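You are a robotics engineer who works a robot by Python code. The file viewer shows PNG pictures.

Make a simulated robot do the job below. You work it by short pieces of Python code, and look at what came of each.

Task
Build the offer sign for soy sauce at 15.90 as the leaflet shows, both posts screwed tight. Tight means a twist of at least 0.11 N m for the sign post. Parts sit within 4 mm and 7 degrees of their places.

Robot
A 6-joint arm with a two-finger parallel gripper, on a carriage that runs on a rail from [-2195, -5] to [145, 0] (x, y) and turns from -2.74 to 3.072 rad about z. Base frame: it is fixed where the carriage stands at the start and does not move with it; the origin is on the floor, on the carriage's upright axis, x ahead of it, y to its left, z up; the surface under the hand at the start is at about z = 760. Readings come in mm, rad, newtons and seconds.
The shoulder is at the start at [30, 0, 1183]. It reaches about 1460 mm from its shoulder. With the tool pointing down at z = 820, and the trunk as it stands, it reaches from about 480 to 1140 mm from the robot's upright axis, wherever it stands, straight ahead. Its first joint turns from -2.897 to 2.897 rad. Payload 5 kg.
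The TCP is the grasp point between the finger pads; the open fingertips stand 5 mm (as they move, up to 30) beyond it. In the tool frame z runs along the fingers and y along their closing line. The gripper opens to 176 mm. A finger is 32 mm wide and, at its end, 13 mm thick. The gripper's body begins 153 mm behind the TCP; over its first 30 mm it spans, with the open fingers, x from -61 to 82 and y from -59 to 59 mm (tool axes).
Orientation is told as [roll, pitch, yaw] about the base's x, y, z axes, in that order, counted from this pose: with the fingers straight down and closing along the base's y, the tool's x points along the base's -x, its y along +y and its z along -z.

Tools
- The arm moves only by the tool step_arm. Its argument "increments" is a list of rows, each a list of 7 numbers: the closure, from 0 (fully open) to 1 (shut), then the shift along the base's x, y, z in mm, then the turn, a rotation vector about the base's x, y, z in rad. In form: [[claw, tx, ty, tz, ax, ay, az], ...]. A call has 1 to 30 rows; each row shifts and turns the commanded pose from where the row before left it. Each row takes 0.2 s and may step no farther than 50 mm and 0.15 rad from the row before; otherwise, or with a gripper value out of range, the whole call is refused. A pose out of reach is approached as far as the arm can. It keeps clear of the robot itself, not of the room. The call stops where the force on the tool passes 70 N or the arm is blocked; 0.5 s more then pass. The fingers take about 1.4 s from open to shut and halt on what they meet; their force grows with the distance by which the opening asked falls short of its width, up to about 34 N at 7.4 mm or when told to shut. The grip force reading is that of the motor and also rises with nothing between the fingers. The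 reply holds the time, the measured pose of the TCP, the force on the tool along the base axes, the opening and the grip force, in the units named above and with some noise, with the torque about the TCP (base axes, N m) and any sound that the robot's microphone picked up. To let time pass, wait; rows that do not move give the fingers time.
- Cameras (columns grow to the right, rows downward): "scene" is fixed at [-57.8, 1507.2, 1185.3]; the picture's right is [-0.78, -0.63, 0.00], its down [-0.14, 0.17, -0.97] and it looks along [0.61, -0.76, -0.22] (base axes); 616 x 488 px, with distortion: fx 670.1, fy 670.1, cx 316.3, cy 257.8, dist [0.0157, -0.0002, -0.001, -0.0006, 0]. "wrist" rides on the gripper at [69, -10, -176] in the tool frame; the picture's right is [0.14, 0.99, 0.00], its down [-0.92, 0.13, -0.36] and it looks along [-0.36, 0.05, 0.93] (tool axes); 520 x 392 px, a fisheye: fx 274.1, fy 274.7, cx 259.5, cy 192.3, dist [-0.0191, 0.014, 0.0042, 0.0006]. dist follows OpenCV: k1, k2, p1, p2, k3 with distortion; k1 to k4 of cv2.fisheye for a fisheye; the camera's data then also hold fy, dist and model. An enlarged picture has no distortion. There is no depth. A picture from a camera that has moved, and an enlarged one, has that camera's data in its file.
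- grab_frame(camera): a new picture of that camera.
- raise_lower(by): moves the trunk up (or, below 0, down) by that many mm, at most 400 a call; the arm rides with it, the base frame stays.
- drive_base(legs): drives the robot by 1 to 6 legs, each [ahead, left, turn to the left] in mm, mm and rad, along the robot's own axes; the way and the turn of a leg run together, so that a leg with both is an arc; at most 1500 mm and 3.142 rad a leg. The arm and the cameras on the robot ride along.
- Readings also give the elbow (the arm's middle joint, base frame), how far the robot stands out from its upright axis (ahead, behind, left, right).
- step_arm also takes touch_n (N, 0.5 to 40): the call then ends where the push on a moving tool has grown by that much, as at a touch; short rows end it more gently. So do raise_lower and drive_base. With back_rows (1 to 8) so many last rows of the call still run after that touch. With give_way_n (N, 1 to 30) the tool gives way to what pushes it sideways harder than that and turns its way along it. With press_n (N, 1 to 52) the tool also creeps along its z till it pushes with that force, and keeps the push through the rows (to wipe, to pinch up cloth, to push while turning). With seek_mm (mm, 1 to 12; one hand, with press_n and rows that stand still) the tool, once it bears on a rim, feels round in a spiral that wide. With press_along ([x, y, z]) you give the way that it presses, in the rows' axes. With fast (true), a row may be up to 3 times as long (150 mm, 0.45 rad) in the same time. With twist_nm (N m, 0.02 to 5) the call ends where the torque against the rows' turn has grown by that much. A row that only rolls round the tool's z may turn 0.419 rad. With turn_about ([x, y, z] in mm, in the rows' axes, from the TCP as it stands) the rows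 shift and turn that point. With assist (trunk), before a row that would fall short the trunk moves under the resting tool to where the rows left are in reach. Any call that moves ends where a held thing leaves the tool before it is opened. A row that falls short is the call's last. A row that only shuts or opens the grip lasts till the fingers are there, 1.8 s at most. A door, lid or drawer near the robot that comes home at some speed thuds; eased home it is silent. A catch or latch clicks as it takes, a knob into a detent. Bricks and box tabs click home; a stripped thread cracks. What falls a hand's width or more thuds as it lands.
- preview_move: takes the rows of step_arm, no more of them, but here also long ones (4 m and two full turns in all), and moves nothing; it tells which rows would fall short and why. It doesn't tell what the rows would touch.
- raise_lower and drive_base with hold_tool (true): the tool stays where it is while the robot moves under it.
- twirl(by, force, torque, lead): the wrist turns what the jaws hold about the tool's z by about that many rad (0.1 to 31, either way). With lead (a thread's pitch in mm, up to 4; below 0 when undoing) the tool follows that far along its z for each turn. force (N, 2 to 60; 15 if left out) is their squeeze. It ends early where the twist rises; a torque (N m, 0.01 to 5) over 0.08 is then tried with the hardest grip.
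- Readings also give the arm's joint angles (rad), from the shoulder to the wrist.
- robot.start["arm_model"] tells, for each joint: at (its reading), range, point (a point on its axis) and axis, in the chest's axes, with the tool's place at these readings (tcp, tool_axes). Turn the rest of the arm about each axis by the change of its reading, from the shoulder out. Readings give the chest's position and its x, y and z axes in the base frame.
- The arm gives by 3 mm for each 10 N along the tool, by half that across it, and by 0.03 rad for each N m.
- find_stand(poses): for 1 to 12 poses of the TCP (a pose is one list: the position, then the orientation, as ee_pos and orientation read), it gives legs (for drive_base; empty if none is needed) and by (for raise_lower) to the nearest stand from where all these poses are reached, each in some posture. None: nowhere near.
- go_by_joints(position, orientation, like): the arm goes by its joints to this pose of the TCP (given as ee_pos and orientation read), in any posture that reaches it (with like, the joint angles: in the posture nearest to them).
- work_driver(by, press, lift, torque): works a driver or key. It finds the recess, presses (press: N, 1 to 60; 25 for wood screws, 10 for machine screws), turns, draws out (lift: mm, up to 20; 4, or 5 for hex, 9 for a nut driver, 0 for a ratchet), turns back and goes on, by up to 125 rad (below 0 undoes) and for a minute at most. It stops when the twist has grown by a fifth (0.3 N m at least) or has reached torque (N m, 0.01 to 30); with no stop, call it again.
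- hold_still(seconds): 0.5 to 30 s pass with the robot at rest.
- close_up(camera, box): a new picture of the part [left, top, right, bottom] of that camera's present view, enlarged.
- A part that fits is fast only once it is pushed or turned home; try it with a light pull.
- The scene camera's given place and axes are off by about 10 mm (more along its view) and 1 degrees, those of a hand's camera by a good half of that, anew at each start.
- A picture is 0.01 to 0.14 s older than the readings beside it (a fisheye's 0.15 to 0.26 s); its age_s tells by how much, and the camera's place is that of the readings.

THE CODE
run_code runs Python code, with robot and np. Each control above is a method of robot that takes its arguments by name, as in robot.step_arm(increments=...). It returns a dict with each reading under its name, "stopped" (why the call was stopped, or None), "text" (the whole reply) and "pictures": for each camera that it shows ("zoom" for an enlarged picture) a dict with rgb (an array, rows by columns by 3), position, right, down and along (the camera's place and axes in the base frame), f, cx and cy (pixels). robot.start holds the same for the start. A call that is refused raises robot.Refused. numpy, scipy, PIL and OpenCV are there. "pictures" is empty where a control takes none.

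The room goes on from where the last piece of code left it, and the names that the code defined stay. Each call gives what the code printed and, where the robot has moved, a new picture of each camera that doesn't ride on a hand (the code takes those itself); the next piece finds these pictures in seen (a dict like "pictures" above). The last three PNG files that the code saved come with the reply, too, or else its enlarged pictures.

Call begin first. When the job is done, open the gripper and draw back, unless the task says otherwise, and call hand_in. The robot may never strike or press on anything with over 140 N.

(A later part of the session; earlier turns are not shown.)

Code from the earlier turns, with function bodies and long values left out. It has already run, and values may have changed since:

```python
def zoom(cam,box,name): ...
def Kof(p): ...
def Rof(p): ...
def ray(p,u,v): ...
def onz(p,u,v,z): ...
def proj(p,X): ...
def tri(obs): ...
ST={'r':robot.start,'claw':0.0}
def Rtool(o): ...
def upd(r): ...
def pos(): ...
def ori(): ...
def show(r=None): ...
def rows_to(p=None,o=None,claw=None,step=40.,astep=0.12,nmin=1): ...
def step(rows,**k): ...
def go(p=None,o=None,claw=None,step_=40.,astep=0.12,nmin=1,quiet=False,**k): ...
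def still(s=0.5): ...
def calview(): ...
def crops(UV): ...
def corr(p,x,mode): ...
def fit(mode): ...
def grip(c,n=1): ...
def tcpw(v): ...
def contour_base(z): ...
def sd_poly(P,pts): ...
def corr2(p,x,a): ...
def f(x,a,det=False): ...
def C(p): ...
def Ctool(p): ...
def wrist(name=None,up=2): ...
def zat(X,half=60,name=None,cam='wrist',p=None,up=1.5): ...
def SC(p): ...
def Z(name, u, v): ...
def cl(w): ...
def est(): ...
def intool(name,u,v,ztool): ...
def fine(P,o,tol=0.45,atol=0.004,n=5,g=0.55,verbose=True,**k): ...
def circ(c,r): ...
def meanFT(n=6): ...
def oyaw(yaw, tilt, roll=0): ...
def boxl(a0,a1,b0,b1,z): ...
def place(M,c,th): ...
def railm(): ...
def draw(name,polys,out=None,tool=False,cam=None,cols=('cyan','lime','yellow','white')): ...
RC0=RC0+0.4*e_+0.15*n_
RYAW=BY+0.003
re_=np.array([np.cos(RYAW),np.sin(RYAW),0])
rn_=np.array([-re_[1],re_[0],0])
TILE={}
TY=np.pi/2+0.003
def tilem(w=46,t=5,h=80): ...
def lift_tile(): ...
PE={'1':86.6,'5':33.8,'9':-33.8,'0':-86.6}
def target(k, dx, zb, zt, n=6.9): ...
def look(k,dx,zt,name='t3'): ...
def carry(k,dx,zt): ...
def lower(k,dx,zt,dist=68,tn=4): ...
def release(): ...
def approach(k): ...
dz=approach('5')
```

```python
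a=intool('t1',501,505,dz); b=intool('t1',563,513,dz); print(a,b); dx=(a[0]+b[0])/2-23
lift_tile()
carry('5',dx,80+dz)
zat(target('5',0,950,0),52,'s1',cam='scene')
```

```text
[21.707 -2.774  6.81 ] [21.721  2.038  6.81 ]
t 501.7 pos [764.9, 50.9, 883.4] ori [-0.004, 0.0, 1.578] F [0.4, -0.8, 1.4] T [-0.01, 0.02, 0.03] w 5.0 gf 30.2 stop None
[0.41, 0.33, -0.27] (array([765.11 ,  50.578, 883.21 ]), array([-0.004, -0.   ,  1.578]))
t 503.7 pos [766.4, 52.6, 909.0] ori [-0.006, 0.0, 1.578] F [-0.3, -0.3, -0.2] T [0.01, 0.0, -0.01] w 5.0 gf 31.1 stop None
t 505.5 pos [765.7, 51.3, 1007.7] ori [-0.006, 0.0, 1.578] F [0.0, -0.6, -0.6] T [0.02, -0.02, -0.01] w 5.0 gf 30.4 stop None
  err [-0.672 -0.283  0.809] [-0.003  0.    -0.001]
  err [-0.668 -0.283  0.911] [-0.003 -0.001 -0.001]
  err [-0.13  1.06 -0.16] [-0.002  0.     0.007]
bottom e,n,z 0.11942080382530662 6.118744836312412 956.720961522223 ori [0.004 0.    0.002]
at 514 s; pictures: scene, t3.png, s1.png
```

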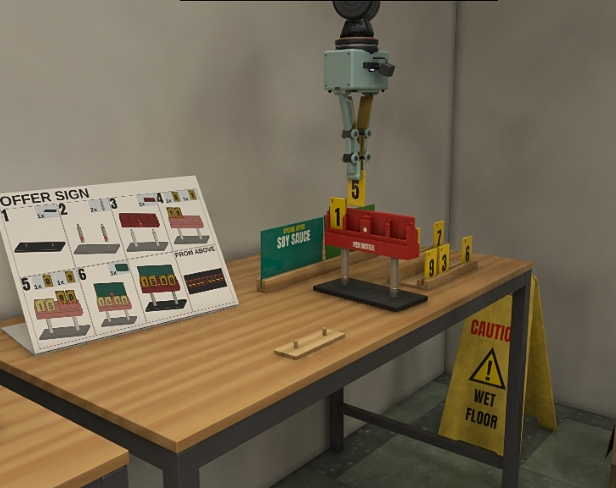

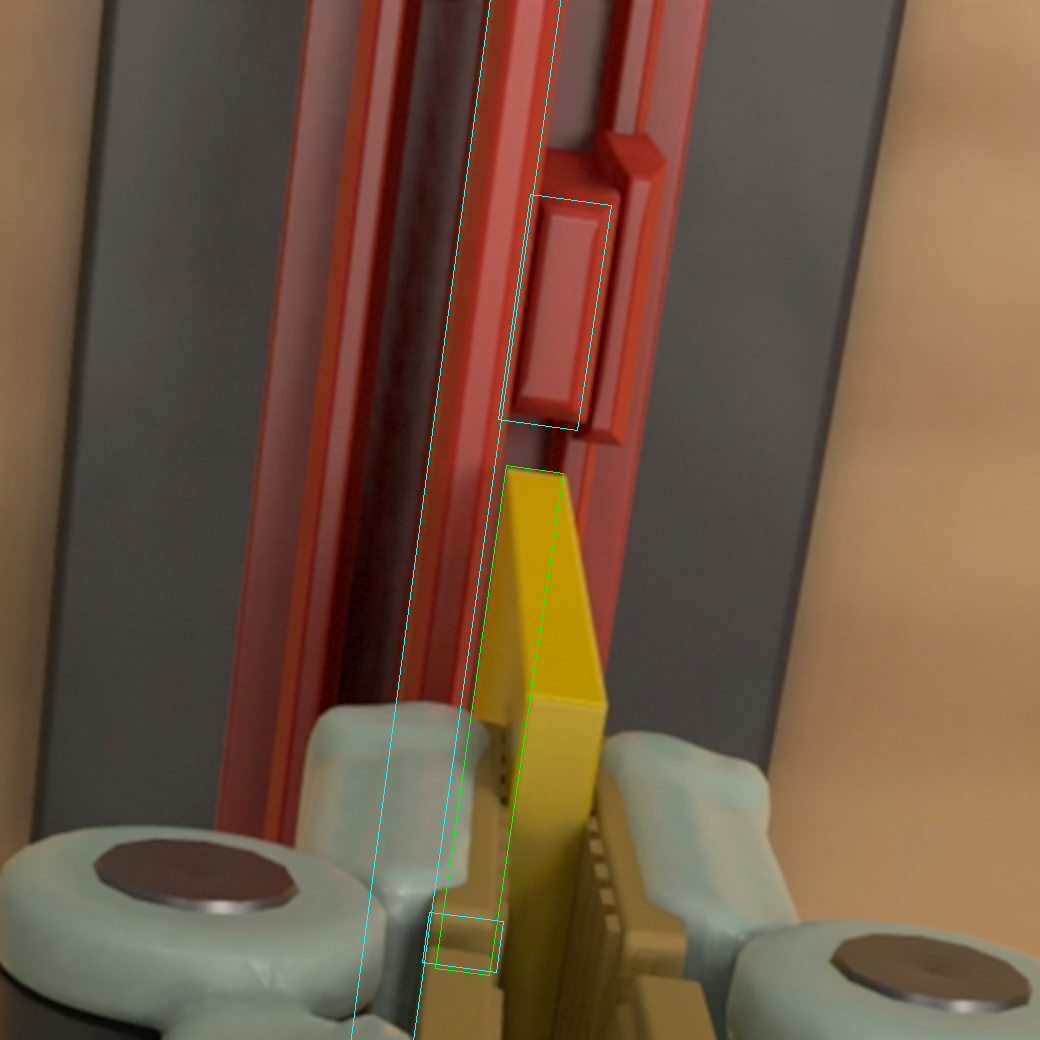

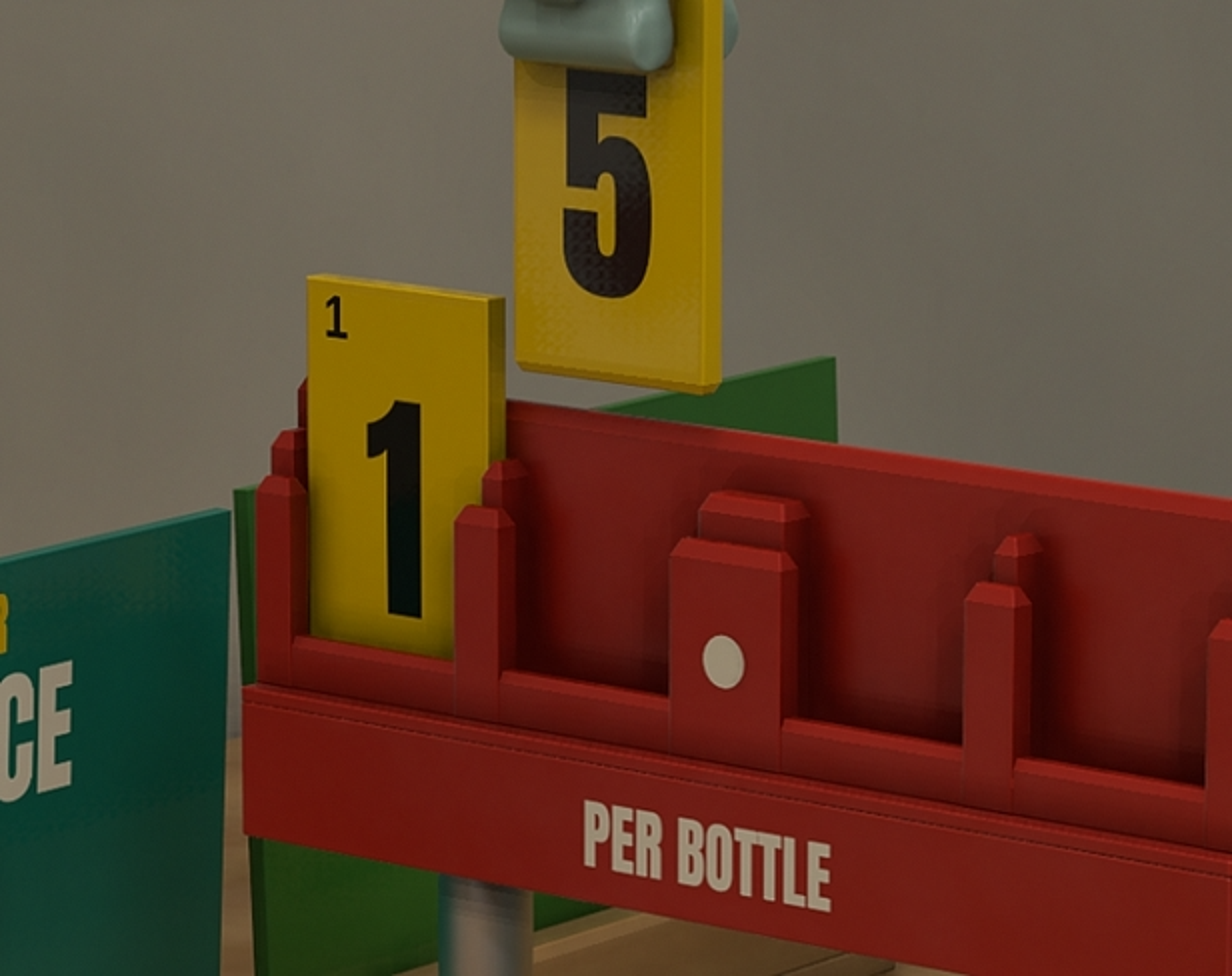

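```python
step([[1,*(0.6*rn_[:2]),-1,0,0,0]])
zb=lower('5',dx,80+dz,dist=68)
if zb<893: release()
zat(target('5',0,935,0),52,'s1',cam='scene')
```

```text
t 520.8 pos [786.3, 324.7, 978.0] ori [0.004, 0.002, -0.097] F [0.1, 0.4, 0.5] T [-0.01, -0.04, -0.04] w 5.0 gf 30.5 stop stopped in row 30: the force on the tool changed by as much as was asked; the commanded pose now lies on the row's line, as far along as the tool got
[0.02, 0.28, 0.1] [-0.01, 0.01, -0.02]
bottom e,n,z 0.26625745626706987 7.196039549023698 891.4965915227788 ori [0.004 0.002 0.002]
t 522.5 pos [786.3, 324.7, 978.0] ori [0.004, 0.002, -0.097] F [-0.1, -0.5, -0.1] T [0.0, -0.01, 0.0] w 30.2 gf 0.4 stop None
t 524.3 pos [785.4, 324.1, 1048.3] ori [0.003, 0.001, -0.099] F [0.5, 0.2, -0.7] T [-0.01, 0.0, -0.02] w 30.2 gf 0.1 stop None
at 524 s; pictures: scene, s1.png
```

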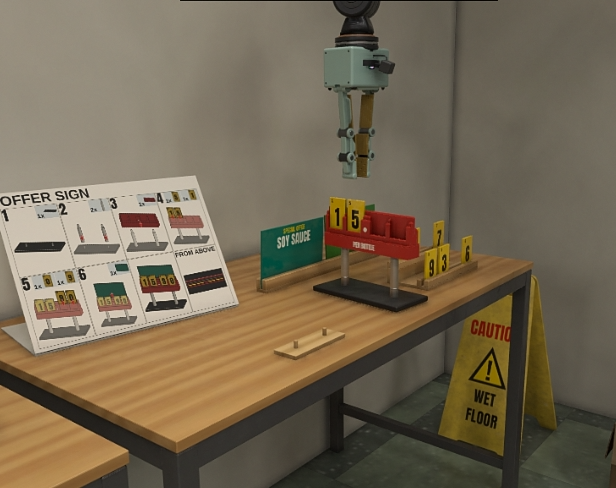

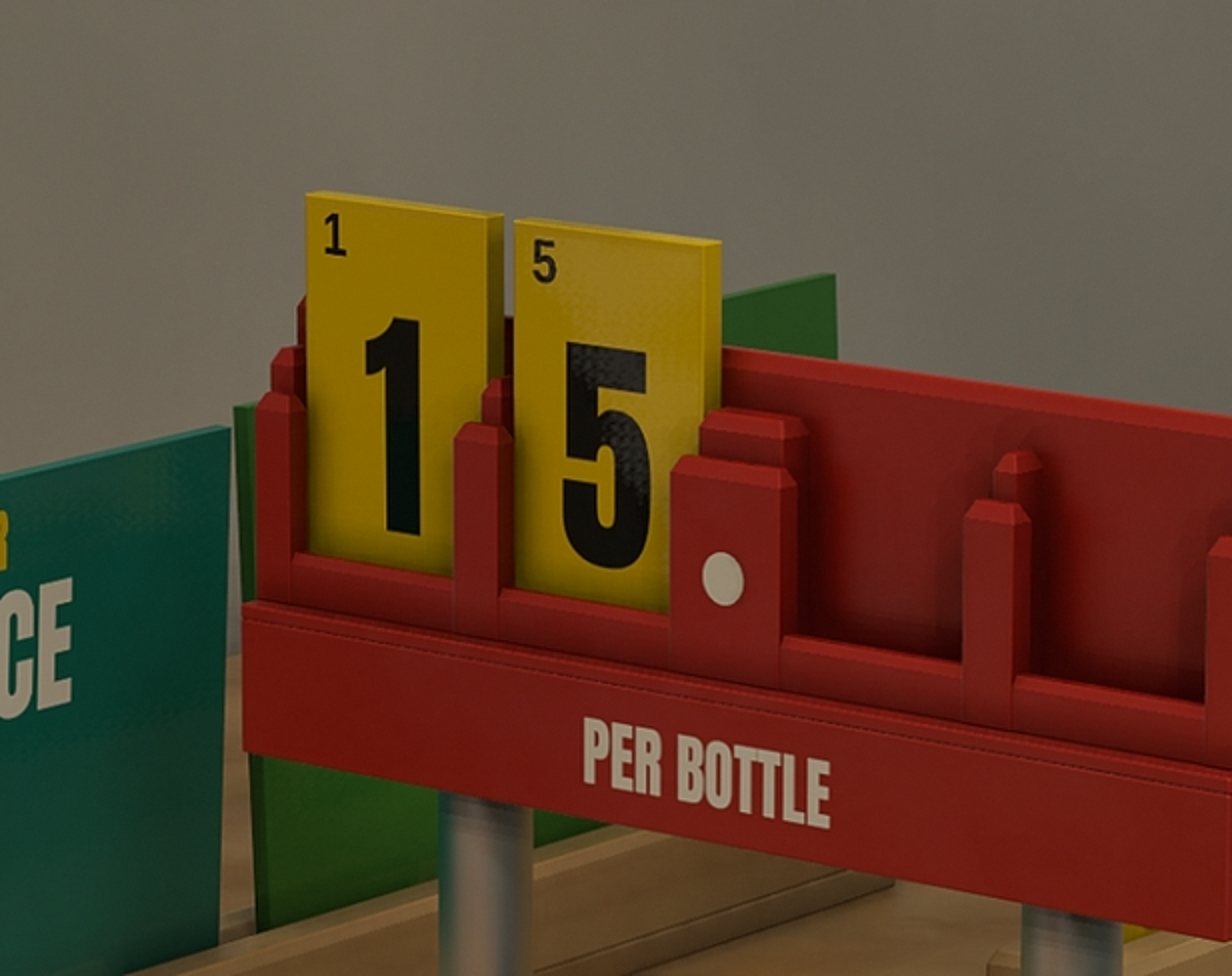

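```python
dz=approach('9'); print(dz)
```

```text
t 533.0 pos [685.6, 172.3, 854.4] ori [0.009, 0.005, 1.575] F [-0.2, 0.0, -0.3] T [-0.02, -0.03, -0.02] w 30.2 gf 0.1 stop None
  err [-0.553  0.626 -0.641] [ 0.005 -0.007 -0.002]
  err [-0.112  0.423  0.591] [-0.     0.    -0.003]
[685.54  171.416 853.409] [-0.    -0.     1.576]
6.908968107730857
at 535 s; pictures: scene, t1.png
```

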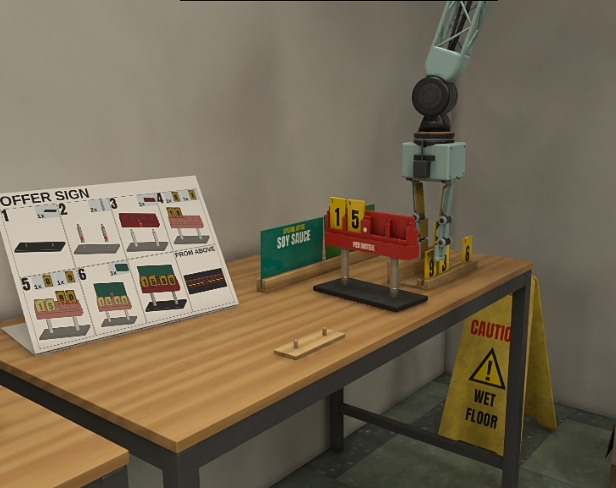

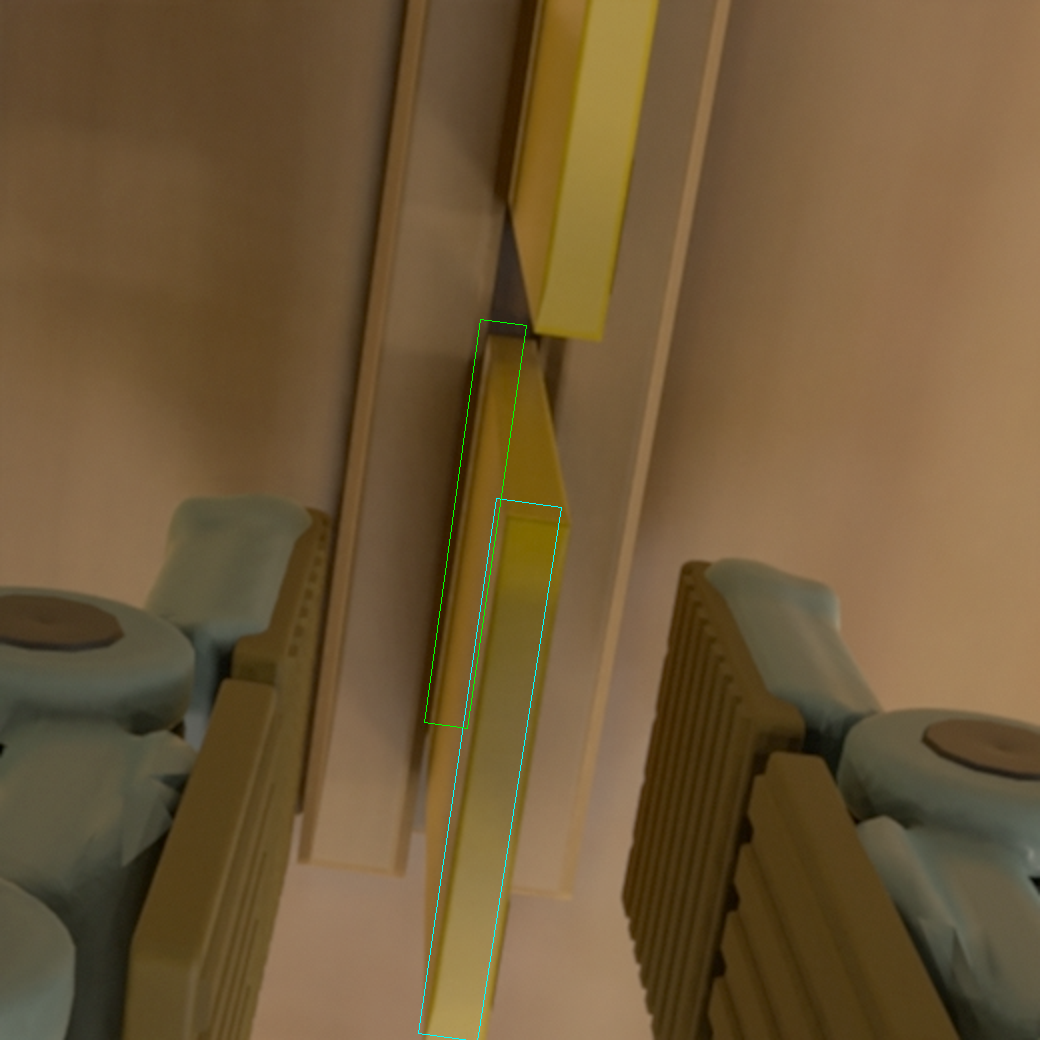

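```python
a=intool('t1',505,515,dz); b=intool('t1',569,523,dz); print(a,b); dx=(a[0]+b[0])/2-23
lift_tile()
carry('9',dx,80+dz)
zat(target('9',0,950,0),52,'s1',cam='scene')
```

```text
[21.84  -1.698  6.909] [21.874  3.276  6.909]
t 536.6 pos [685.1, 171.8, 853.0] ori [-0.001, -0.001, 1.576] F [-0.6, 0.3, 0.1] T [-0.02, 0.01, -0.01] w 4.6 gf 30.7 stop None
[-0.17, 0.23, -0.07] (array([685.579, 171.459, 853.31 ]), array([-0.   , -0.   ,  1.577]))
t 538.7 pos [685.4, 172.1, 877.7] ori [-0.001, -0.001, 1.576] F [-0.5, -0.1, 0.0] T [0.01, 0.01, 0.01] w 4.6 gf 30.8 stop None
t 540.5 pos [684.4, 171.1, 975.4] ori [-0.001, -0.001, 1.576] F [-0.4, -0.1, 0.6] T [0.01, -0.01, 0.01] w 4.6 gf 30.4 stop None
  err [-0.395 -0.201 -0.502] [0.002 0.001 0.003]
bottom e,n,z 0.4996037052371065 6.950369295914373 957.5035306527082 ori [-0.002 -0.001 -0.003]
at 546 s; pictures: scene, t3.png, s1.png
```

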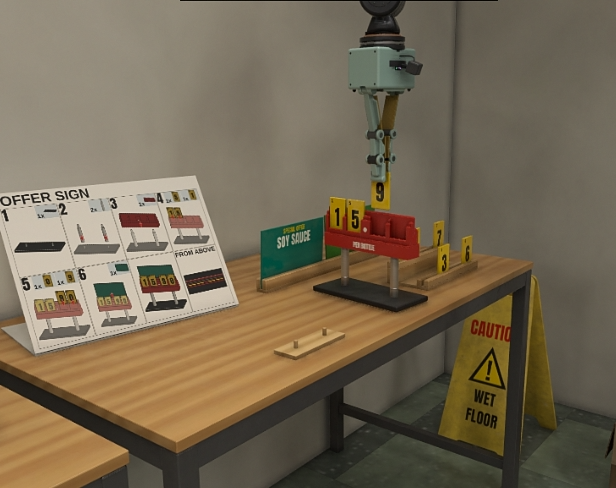

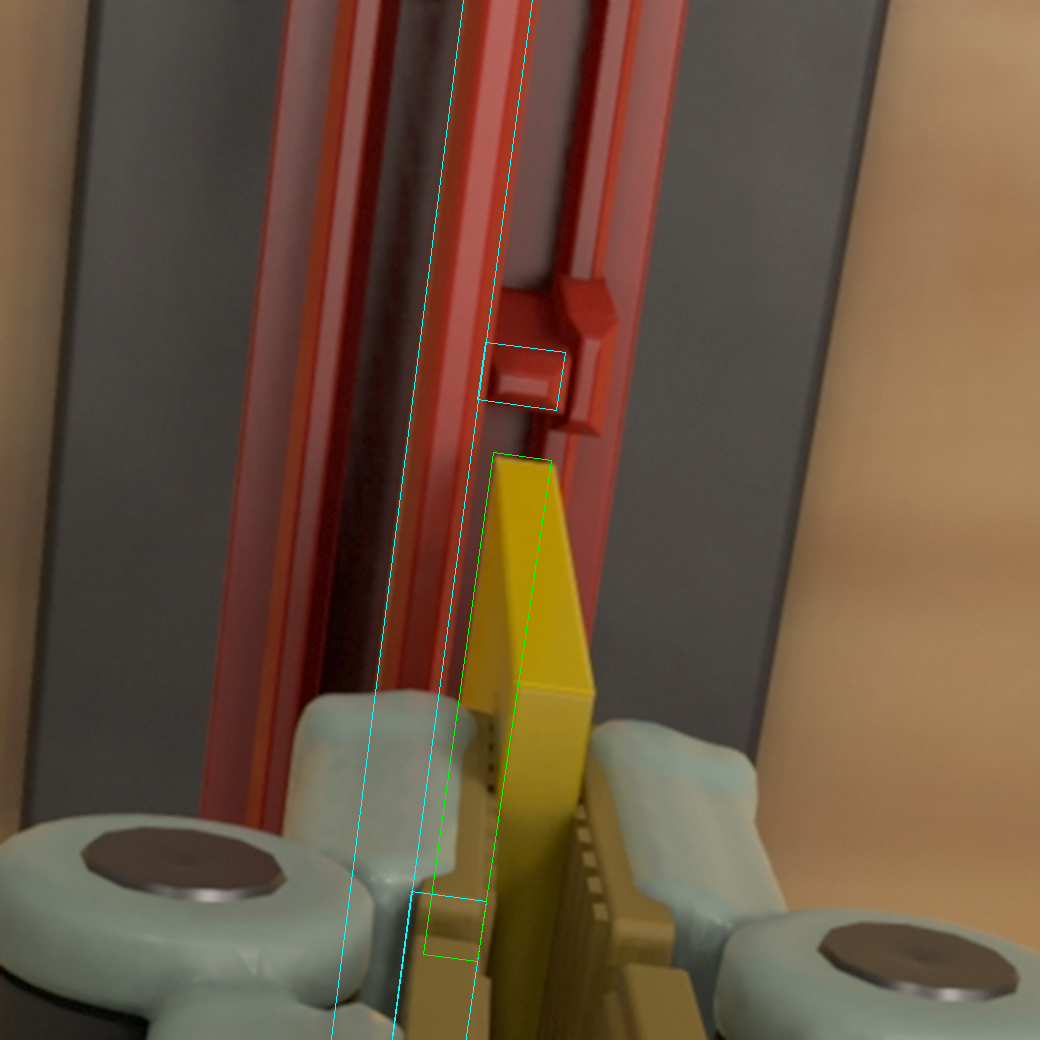

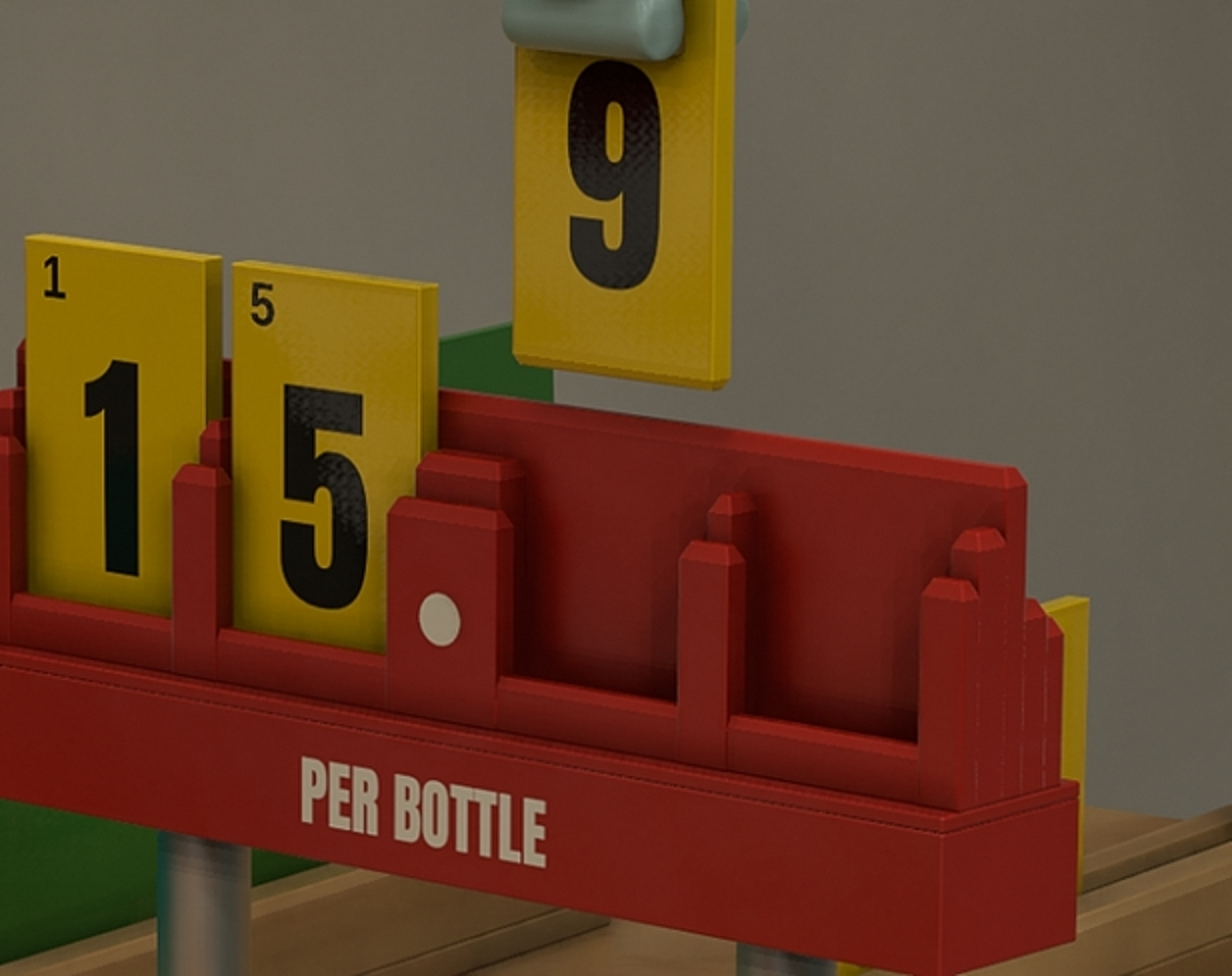

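```python
step([[1,*((-0.5*re_+0.2*rn_)[:2]),-1,0,0,0]])
zb=lower('9',dx,80+dz,dist=68)
assert zb<893
release()
zat(target('9',0,935,0),52,'s1',cam='scene')
dz=approach('0'); print(dz)
```

```text
t 553.0 pos [718.4, 332.4, 978.3] ori [-0.002, -0.001, -0.105] F [-0.1, -0.1, 0.0] T [-0.01, -0.01, -0.02] w 4.6 gf 30.5 stop stopped in row 30: the force on the tool changed by as much as was asked; the commanded pose now lies on the row's line, as far along as the tool got
[-0.44, -0.01, 0.69] [0.0, 0.02, -0.01]
bottom e,n,z -0.8626310023956876 7.484511935417313 891.4669844924471 ori [-0.003 -0.001 -0.003]
t 555.0 pos [718.3, 332.4, 978.2] ori [-0.004, -0.001, -0.105] F [0.1, -0.1, -0.5] T [-0.01, -0.01, -0.01] w 29.9 gf 0.1 stop None
t 556.7 pos [715.5, 332.7, 1047.6] ori [-0.004, -0.001, -0.105] F [-0.4, 0.3, -1.0] T [-0.01, 0.01, 0.0] w 29.9 gf 0.1 stop None
t 565.1 pos [765.7, 172.4, 884.7] ori [0.002, 0.0, 1.574] F [-0.6, 0.1, 0.6] T [0.0, 0.0, -0.04] w 29.9 gf 0.1 stop None
  err [ 0.166 -0.289 -0.604] [-0.001 -0.001  0.   ]
[765.411 171.662 884.604] [ 0.001 -0.001  1.574]
8.103885397227145
at 566 s; pictures: scene, s1.png, t1.png
```

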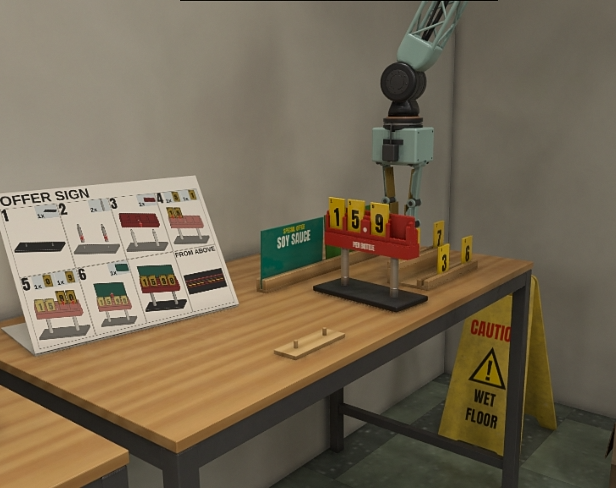

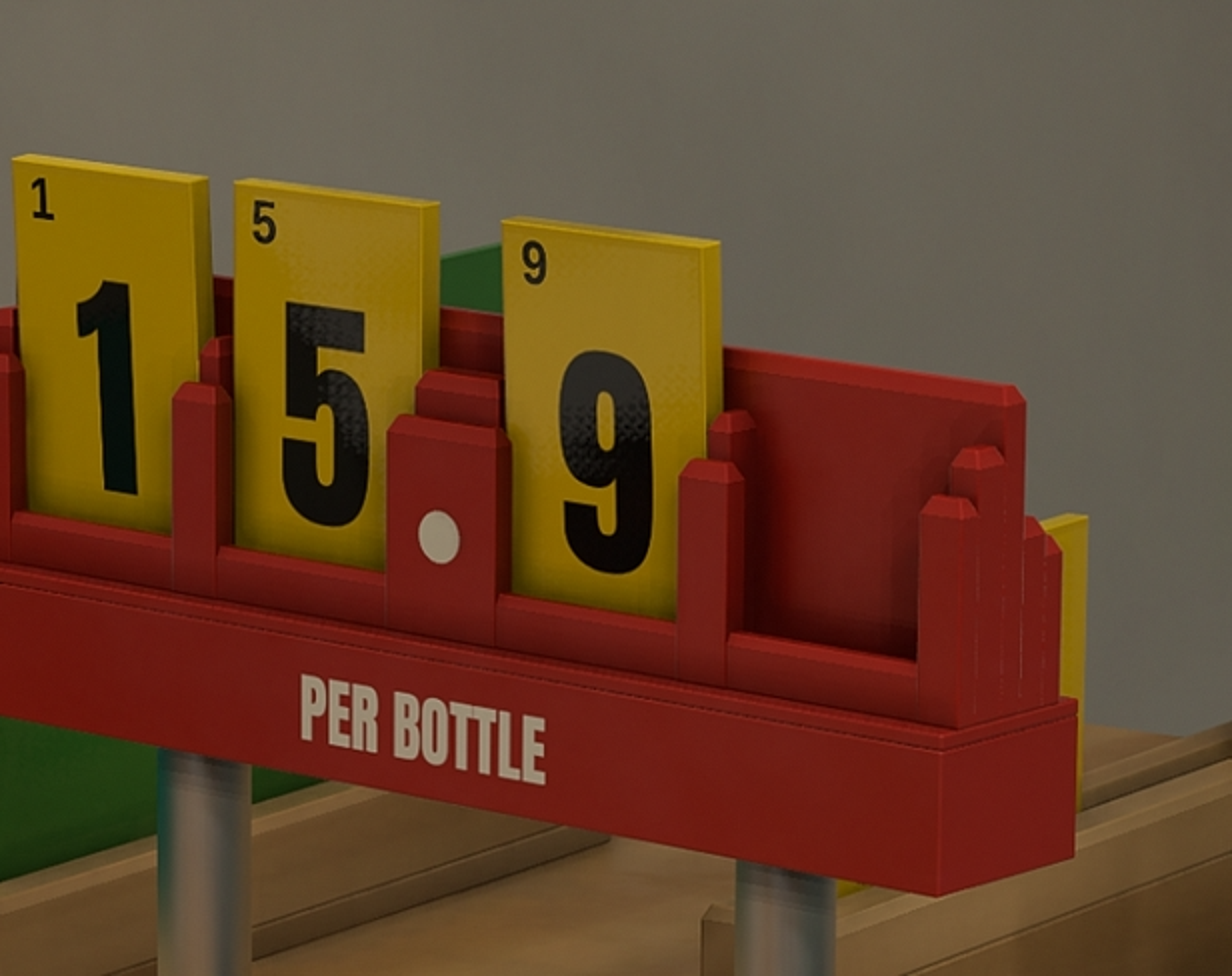

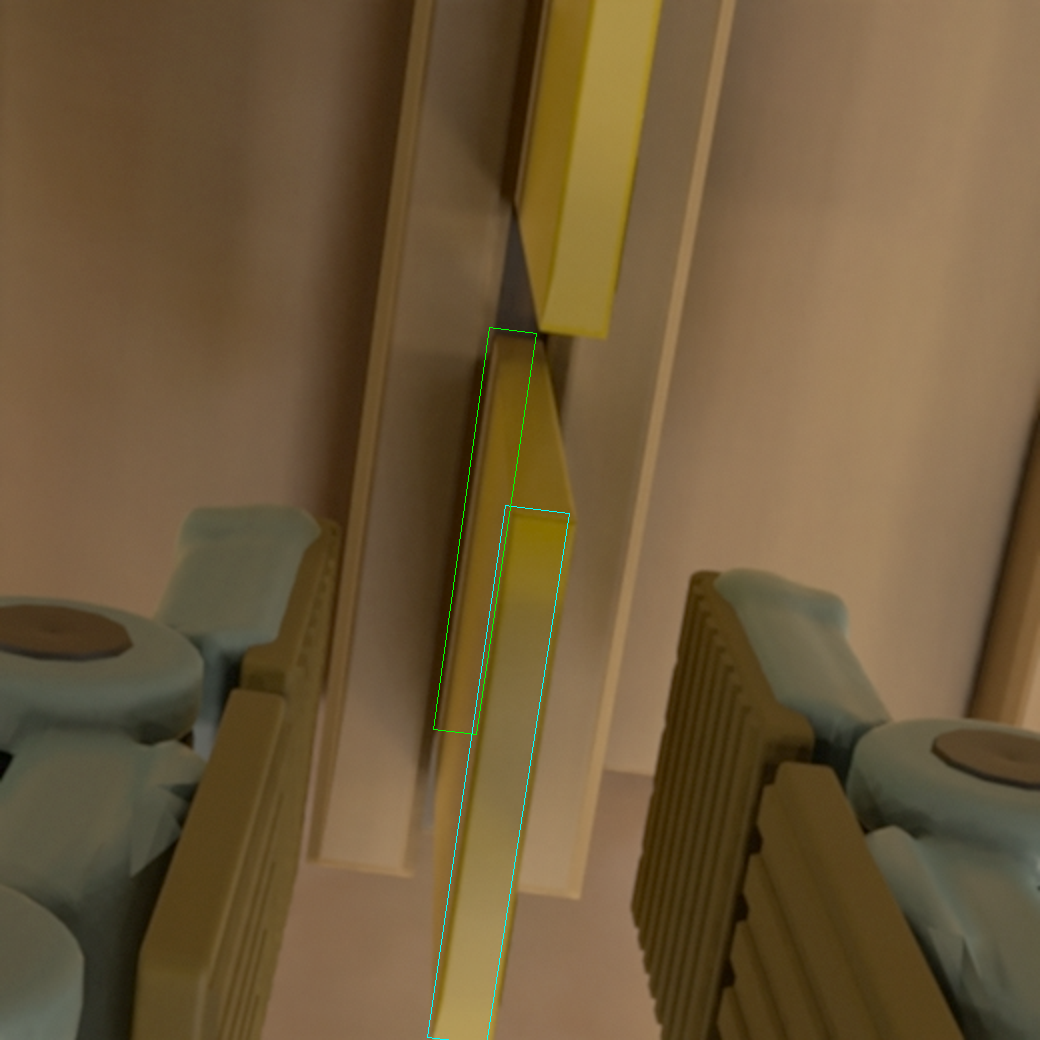

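```python
a=intool('t1',512,512,dz); b=intool('t1',575,520,dz); print(a,b); dx=(a[0]+b[0])/2-23
lift_tile()
carry('0',dx,80+dz)
zat(target('0',0,950,0),52,'s1',cam='scene')
```

```text
[22.522 -1.955  8.104] [22.548  2.964  8.104]
t 567.9 pos [765.6, 172.4, 885.0] ori [0.0, -0.001, 1.574] F [0.0, -0.1, 0.3] T [0.01, -0.02, -0.01] w 4.8 gf 30.5 stop None
[0.07, 0.04, 0.12] (array([765.408, 171.66 , 884.563]), array([ 0.001, -0.001,  1.574]))
t 569.9 pos [765.5, 172.0, 909.0] ori [0.0, -0.001, 1.574] F [-0.1, 0.3, -0.6] T [0.01, -0.03, 0.01] w 4.8 gf 30.5 stop None
t 571.6 pos [766.3, 172.2, 1009.5] ori [0.0, -0.001, 1.574] F [-0.4, 0.2, 0.2] T [0.02, 0.0, -0.01] w 4.8 gf 30.5 stop None
  err [-0.228 -1.278 -0.115] [0.006 0.002 0.   ]
  err [-0.374 -0.472  0.063] [ 0.006  0.003 -0.   ]
  err [-0.374 -0.472  0.103] [ 0.006  0.003 -0.   ]
bottom e,n,z -0.5886415402618752 7.464790732123689 956.953752311879 ori [0.001 0.001 0.002]
at 580 s; pictures: scene, t3.png, s1.png
```

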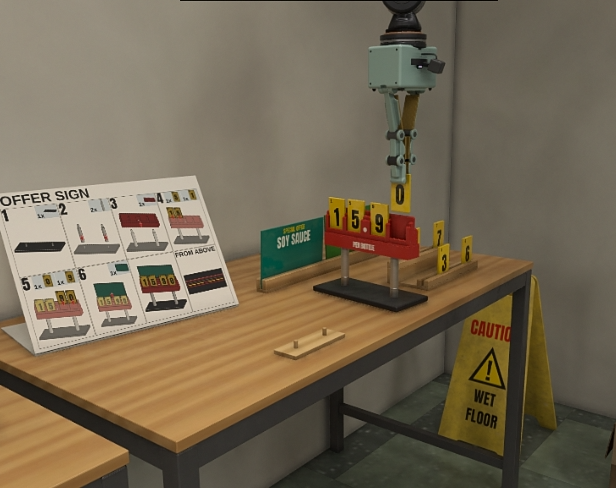

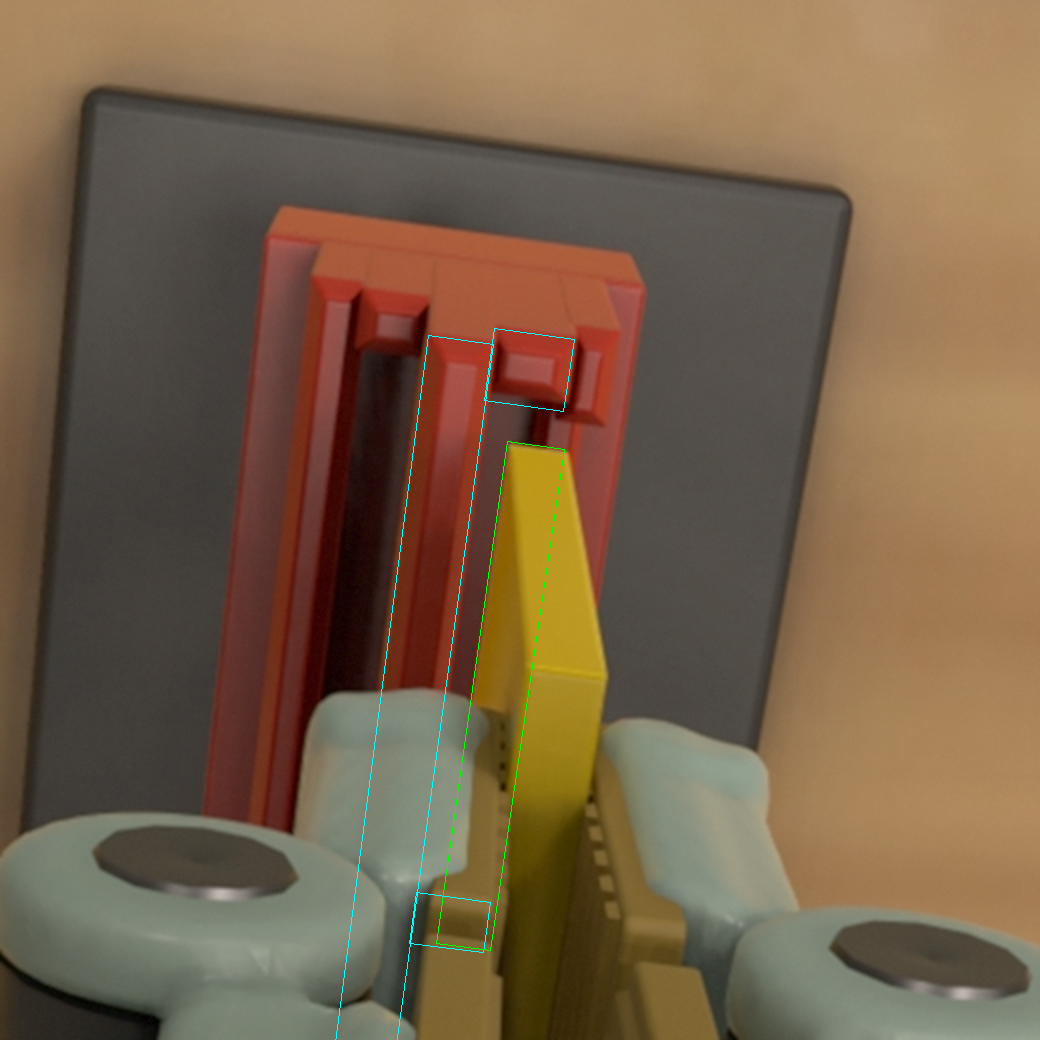

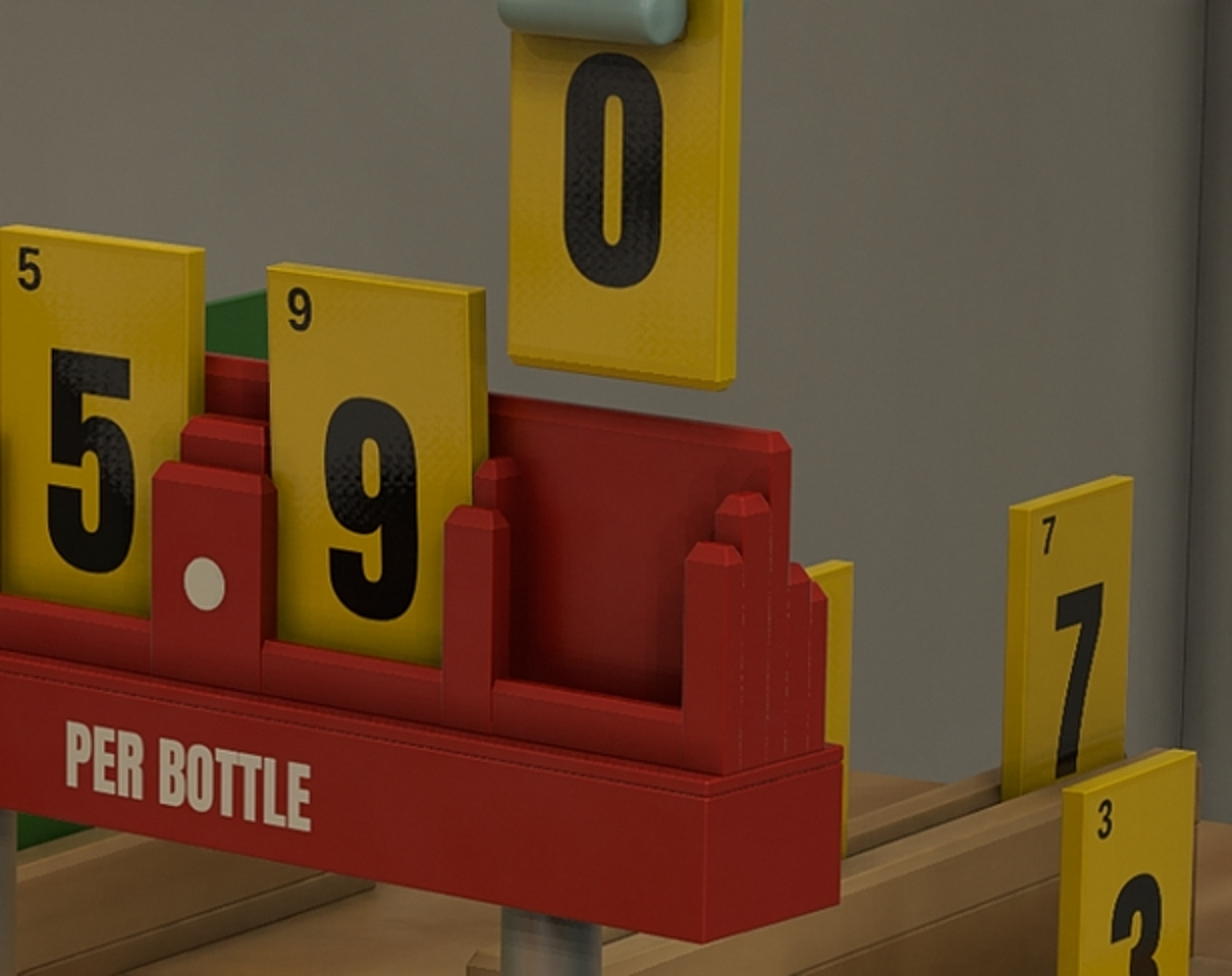

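```python
step([[1,*((0.3*re_-0.5*rn_)[:2]),-1,0,0,0]])
zb=lower('0',dx,80+dz,dist=68)
assert zb<893
release()
zat(RC0+[0,0,60],65,'s1',cam='scene')
go([800,320,1070],[0,0,0],claw=cl(150))
go([900,330,1030],[0,0,0]); still(); zat([985,330,860],125,'h1')
go([980,330,1010],[0,0,np.pi/2]); still(); zat([985,330,860],135,'h2')
```

```text
t 587.0 pos [665.5, 337.4, 979.1] ori [0.002, 0.001, -0.1] F [-0.3, 0.0, 0.7] T [0.05, -0.03, -0.02] w 4.8 gf 30.5 stop stopped in row 30: the force on the tool changed by as much as was asked; the commanded pose now lies on the row's line, as far along as the tool got
[-0.51, 0.06, 0.45] [0.01, 0.0, 0.04]
bottom e,n,z -0.4867450254757415 7.392597565309758 891.2552034995342 ori [0.002 0.001 0.   ]
t 588.6 pos [665.5, 337.4, 979.1] ori [0.002, 0.001, -0.1] F [-0.5, -0.2, -0.2] T [0.02, 0.0, -0.03] w 29.9 gf 0.1 stop None
t 590.4 pos [665.2, 337.2, 1048.6] ori [0.002, 0.001, -0.1] F [0.0, -0.3, 0.6] T [-0.01, -0.02, 0.03] w 29.9 gf 0.0 stop None
t 591.6 pos [801.3, 319.4, 1073.7] ori [0.002, 0.015, -0.004] F [-0.1, 0.3, 0.4] T [0.0, 0.0, 0.02] w 149.9 gf 0.4 stop None
t 592.6 pos [900.4, 329.7, 1026.5] ori [-0.005, 0.0, -0.003] F [0.5, -0.8, -1.7] T [-0.01, 0.0, 0.01] w 149.7 gf 0.1 stop None
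t 596.4 pos [979.1, 329.8, 1010.5] ori [0.001, -0.001, 1.578] F [0.0, -0.8, 0.0] T [-0.01, -0.04, 0.0] w 150.2 gf 0.1 stop None
at 597 s; pictures: scene, s1.png, h1.png, h2.png
```

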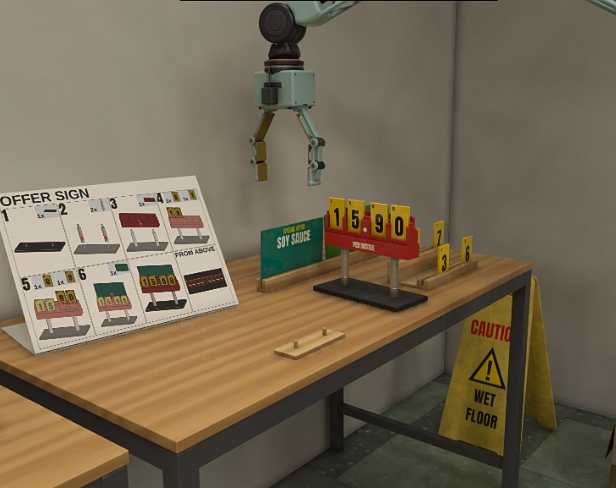

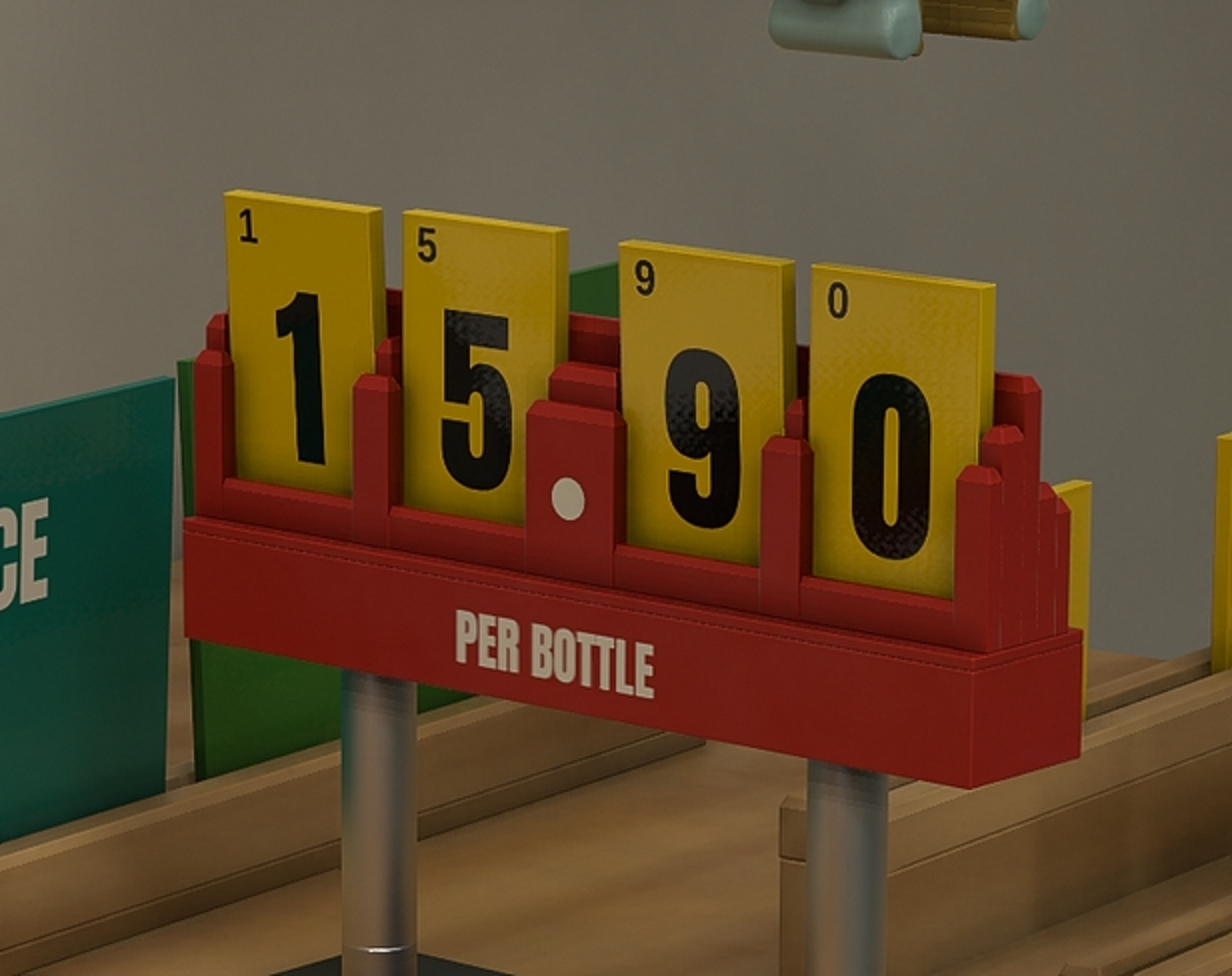

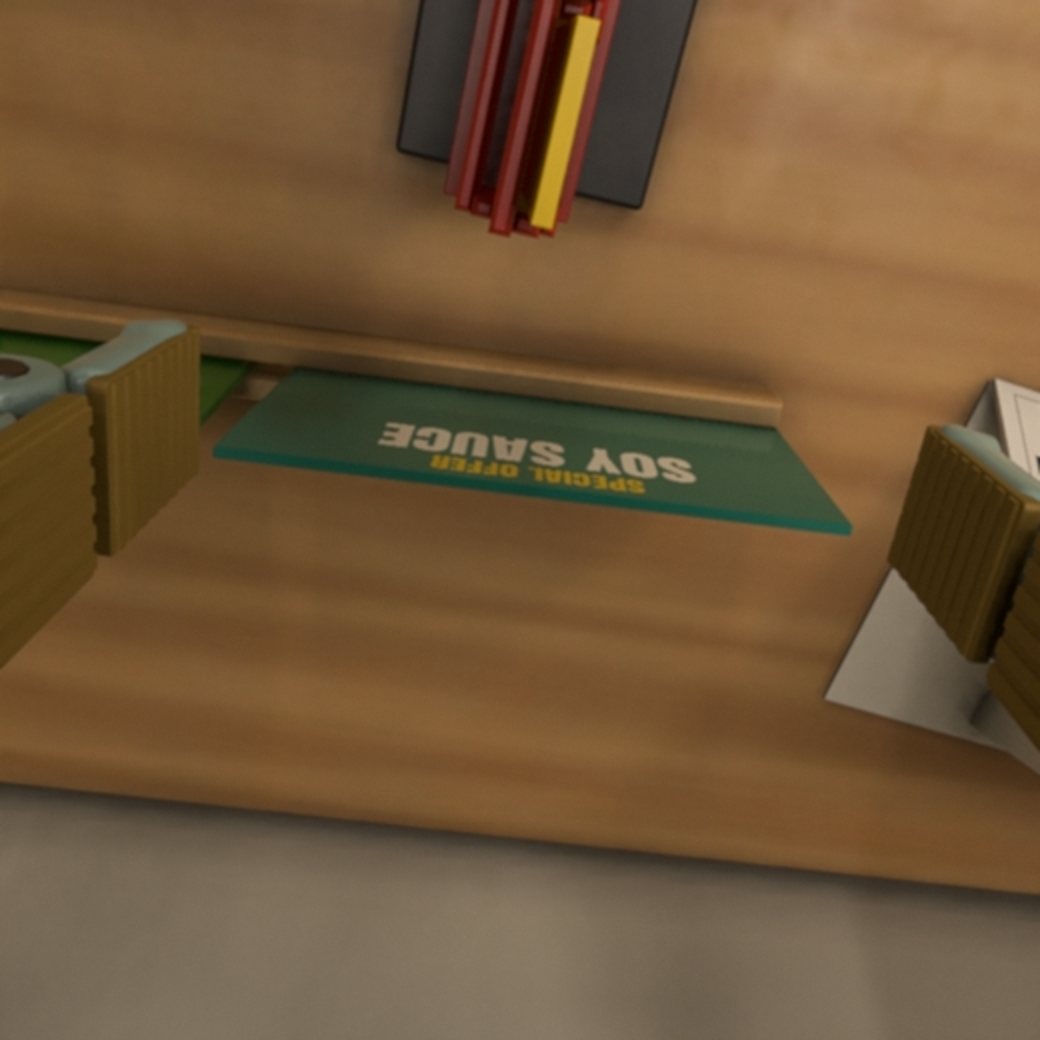

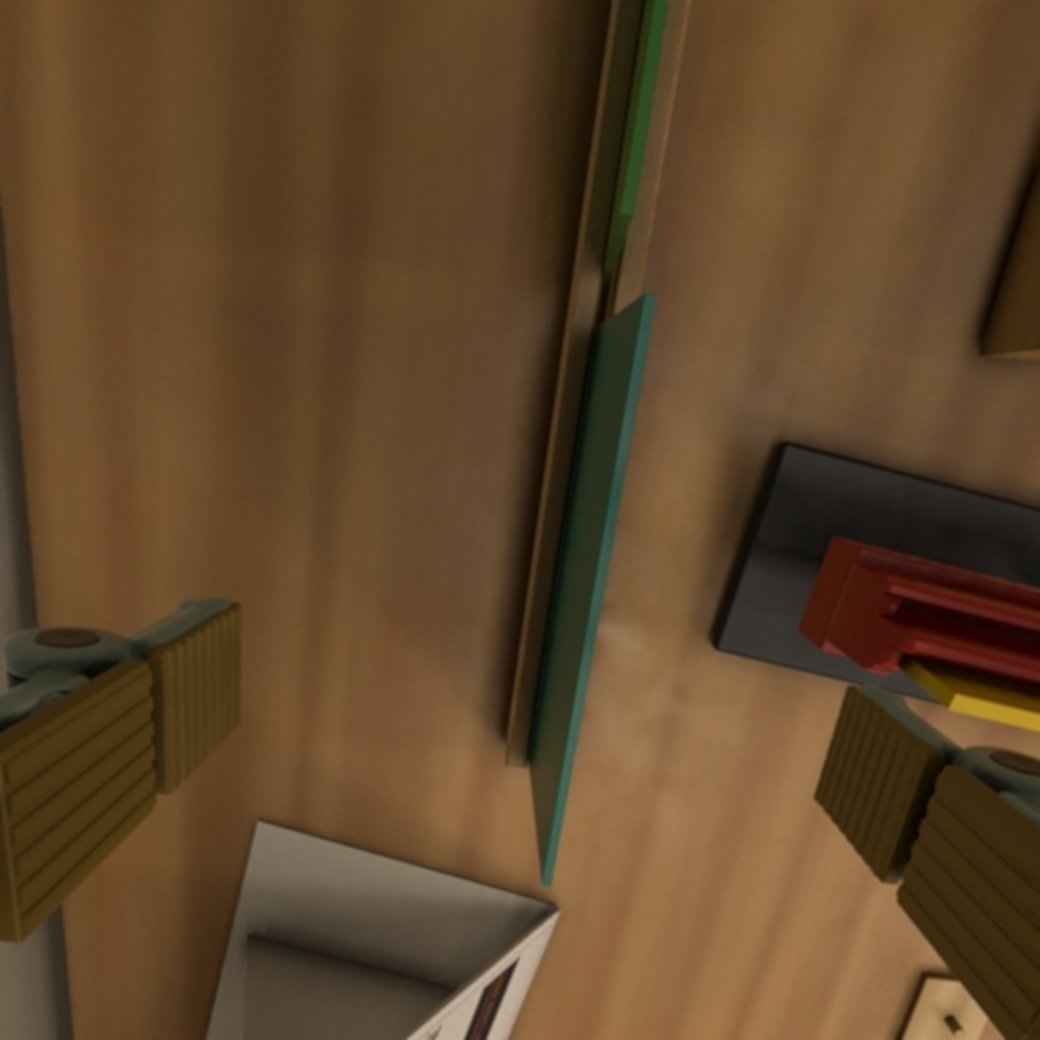

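```python
HP=[tri([Z('h1',*a),Z('h2',*b)]) for a,b in(((217,446),(656,295)),((851,524),(551,885)),((850,534),(542,884)),((214,456),(644,293)))]
for h in HP: print(h)
P=np.array([h[0] for h in HP]); HC=P.mean(0); d=P[1]+P[2]-P[0]-P[3]; print(HC,np.linalg.norm(d)/2,np.arctan2(d[1],d[0]))
go([HC[0]+5,HC[1]-70,985],[0,0,np.pi/2]); still(); zat(HC+[0,-40,-40],125,'h3')
zat(HC+[0,60,-70],65,'s1',cam='scene')
```

```text
(array([956.799, 222.998, 903.947]), array([0.151, 0.151]))
(array([957.184, 441.089, 904.517]), array([1.076, 1.076]))
(array([960.98 , 441.615, 904.158]), array([0.837, 0.837]))
(array([960.545, 222.55 , 904.217]), array([0.312, 0.312]))
[958.877 332.063 904.21 ] 218.57837375538838 1.568920077636202
t 597.7 pos [964.6, 261.9, 984.0] ori [-0.009, -0.006, 1.576] F [-1.0, -0.7, -1.2] T [-0.02, -0.01, 0.02] w 149.6 gf 0.1 stop None
at 598 s; pictures: scene, h3.png, s1.png
```

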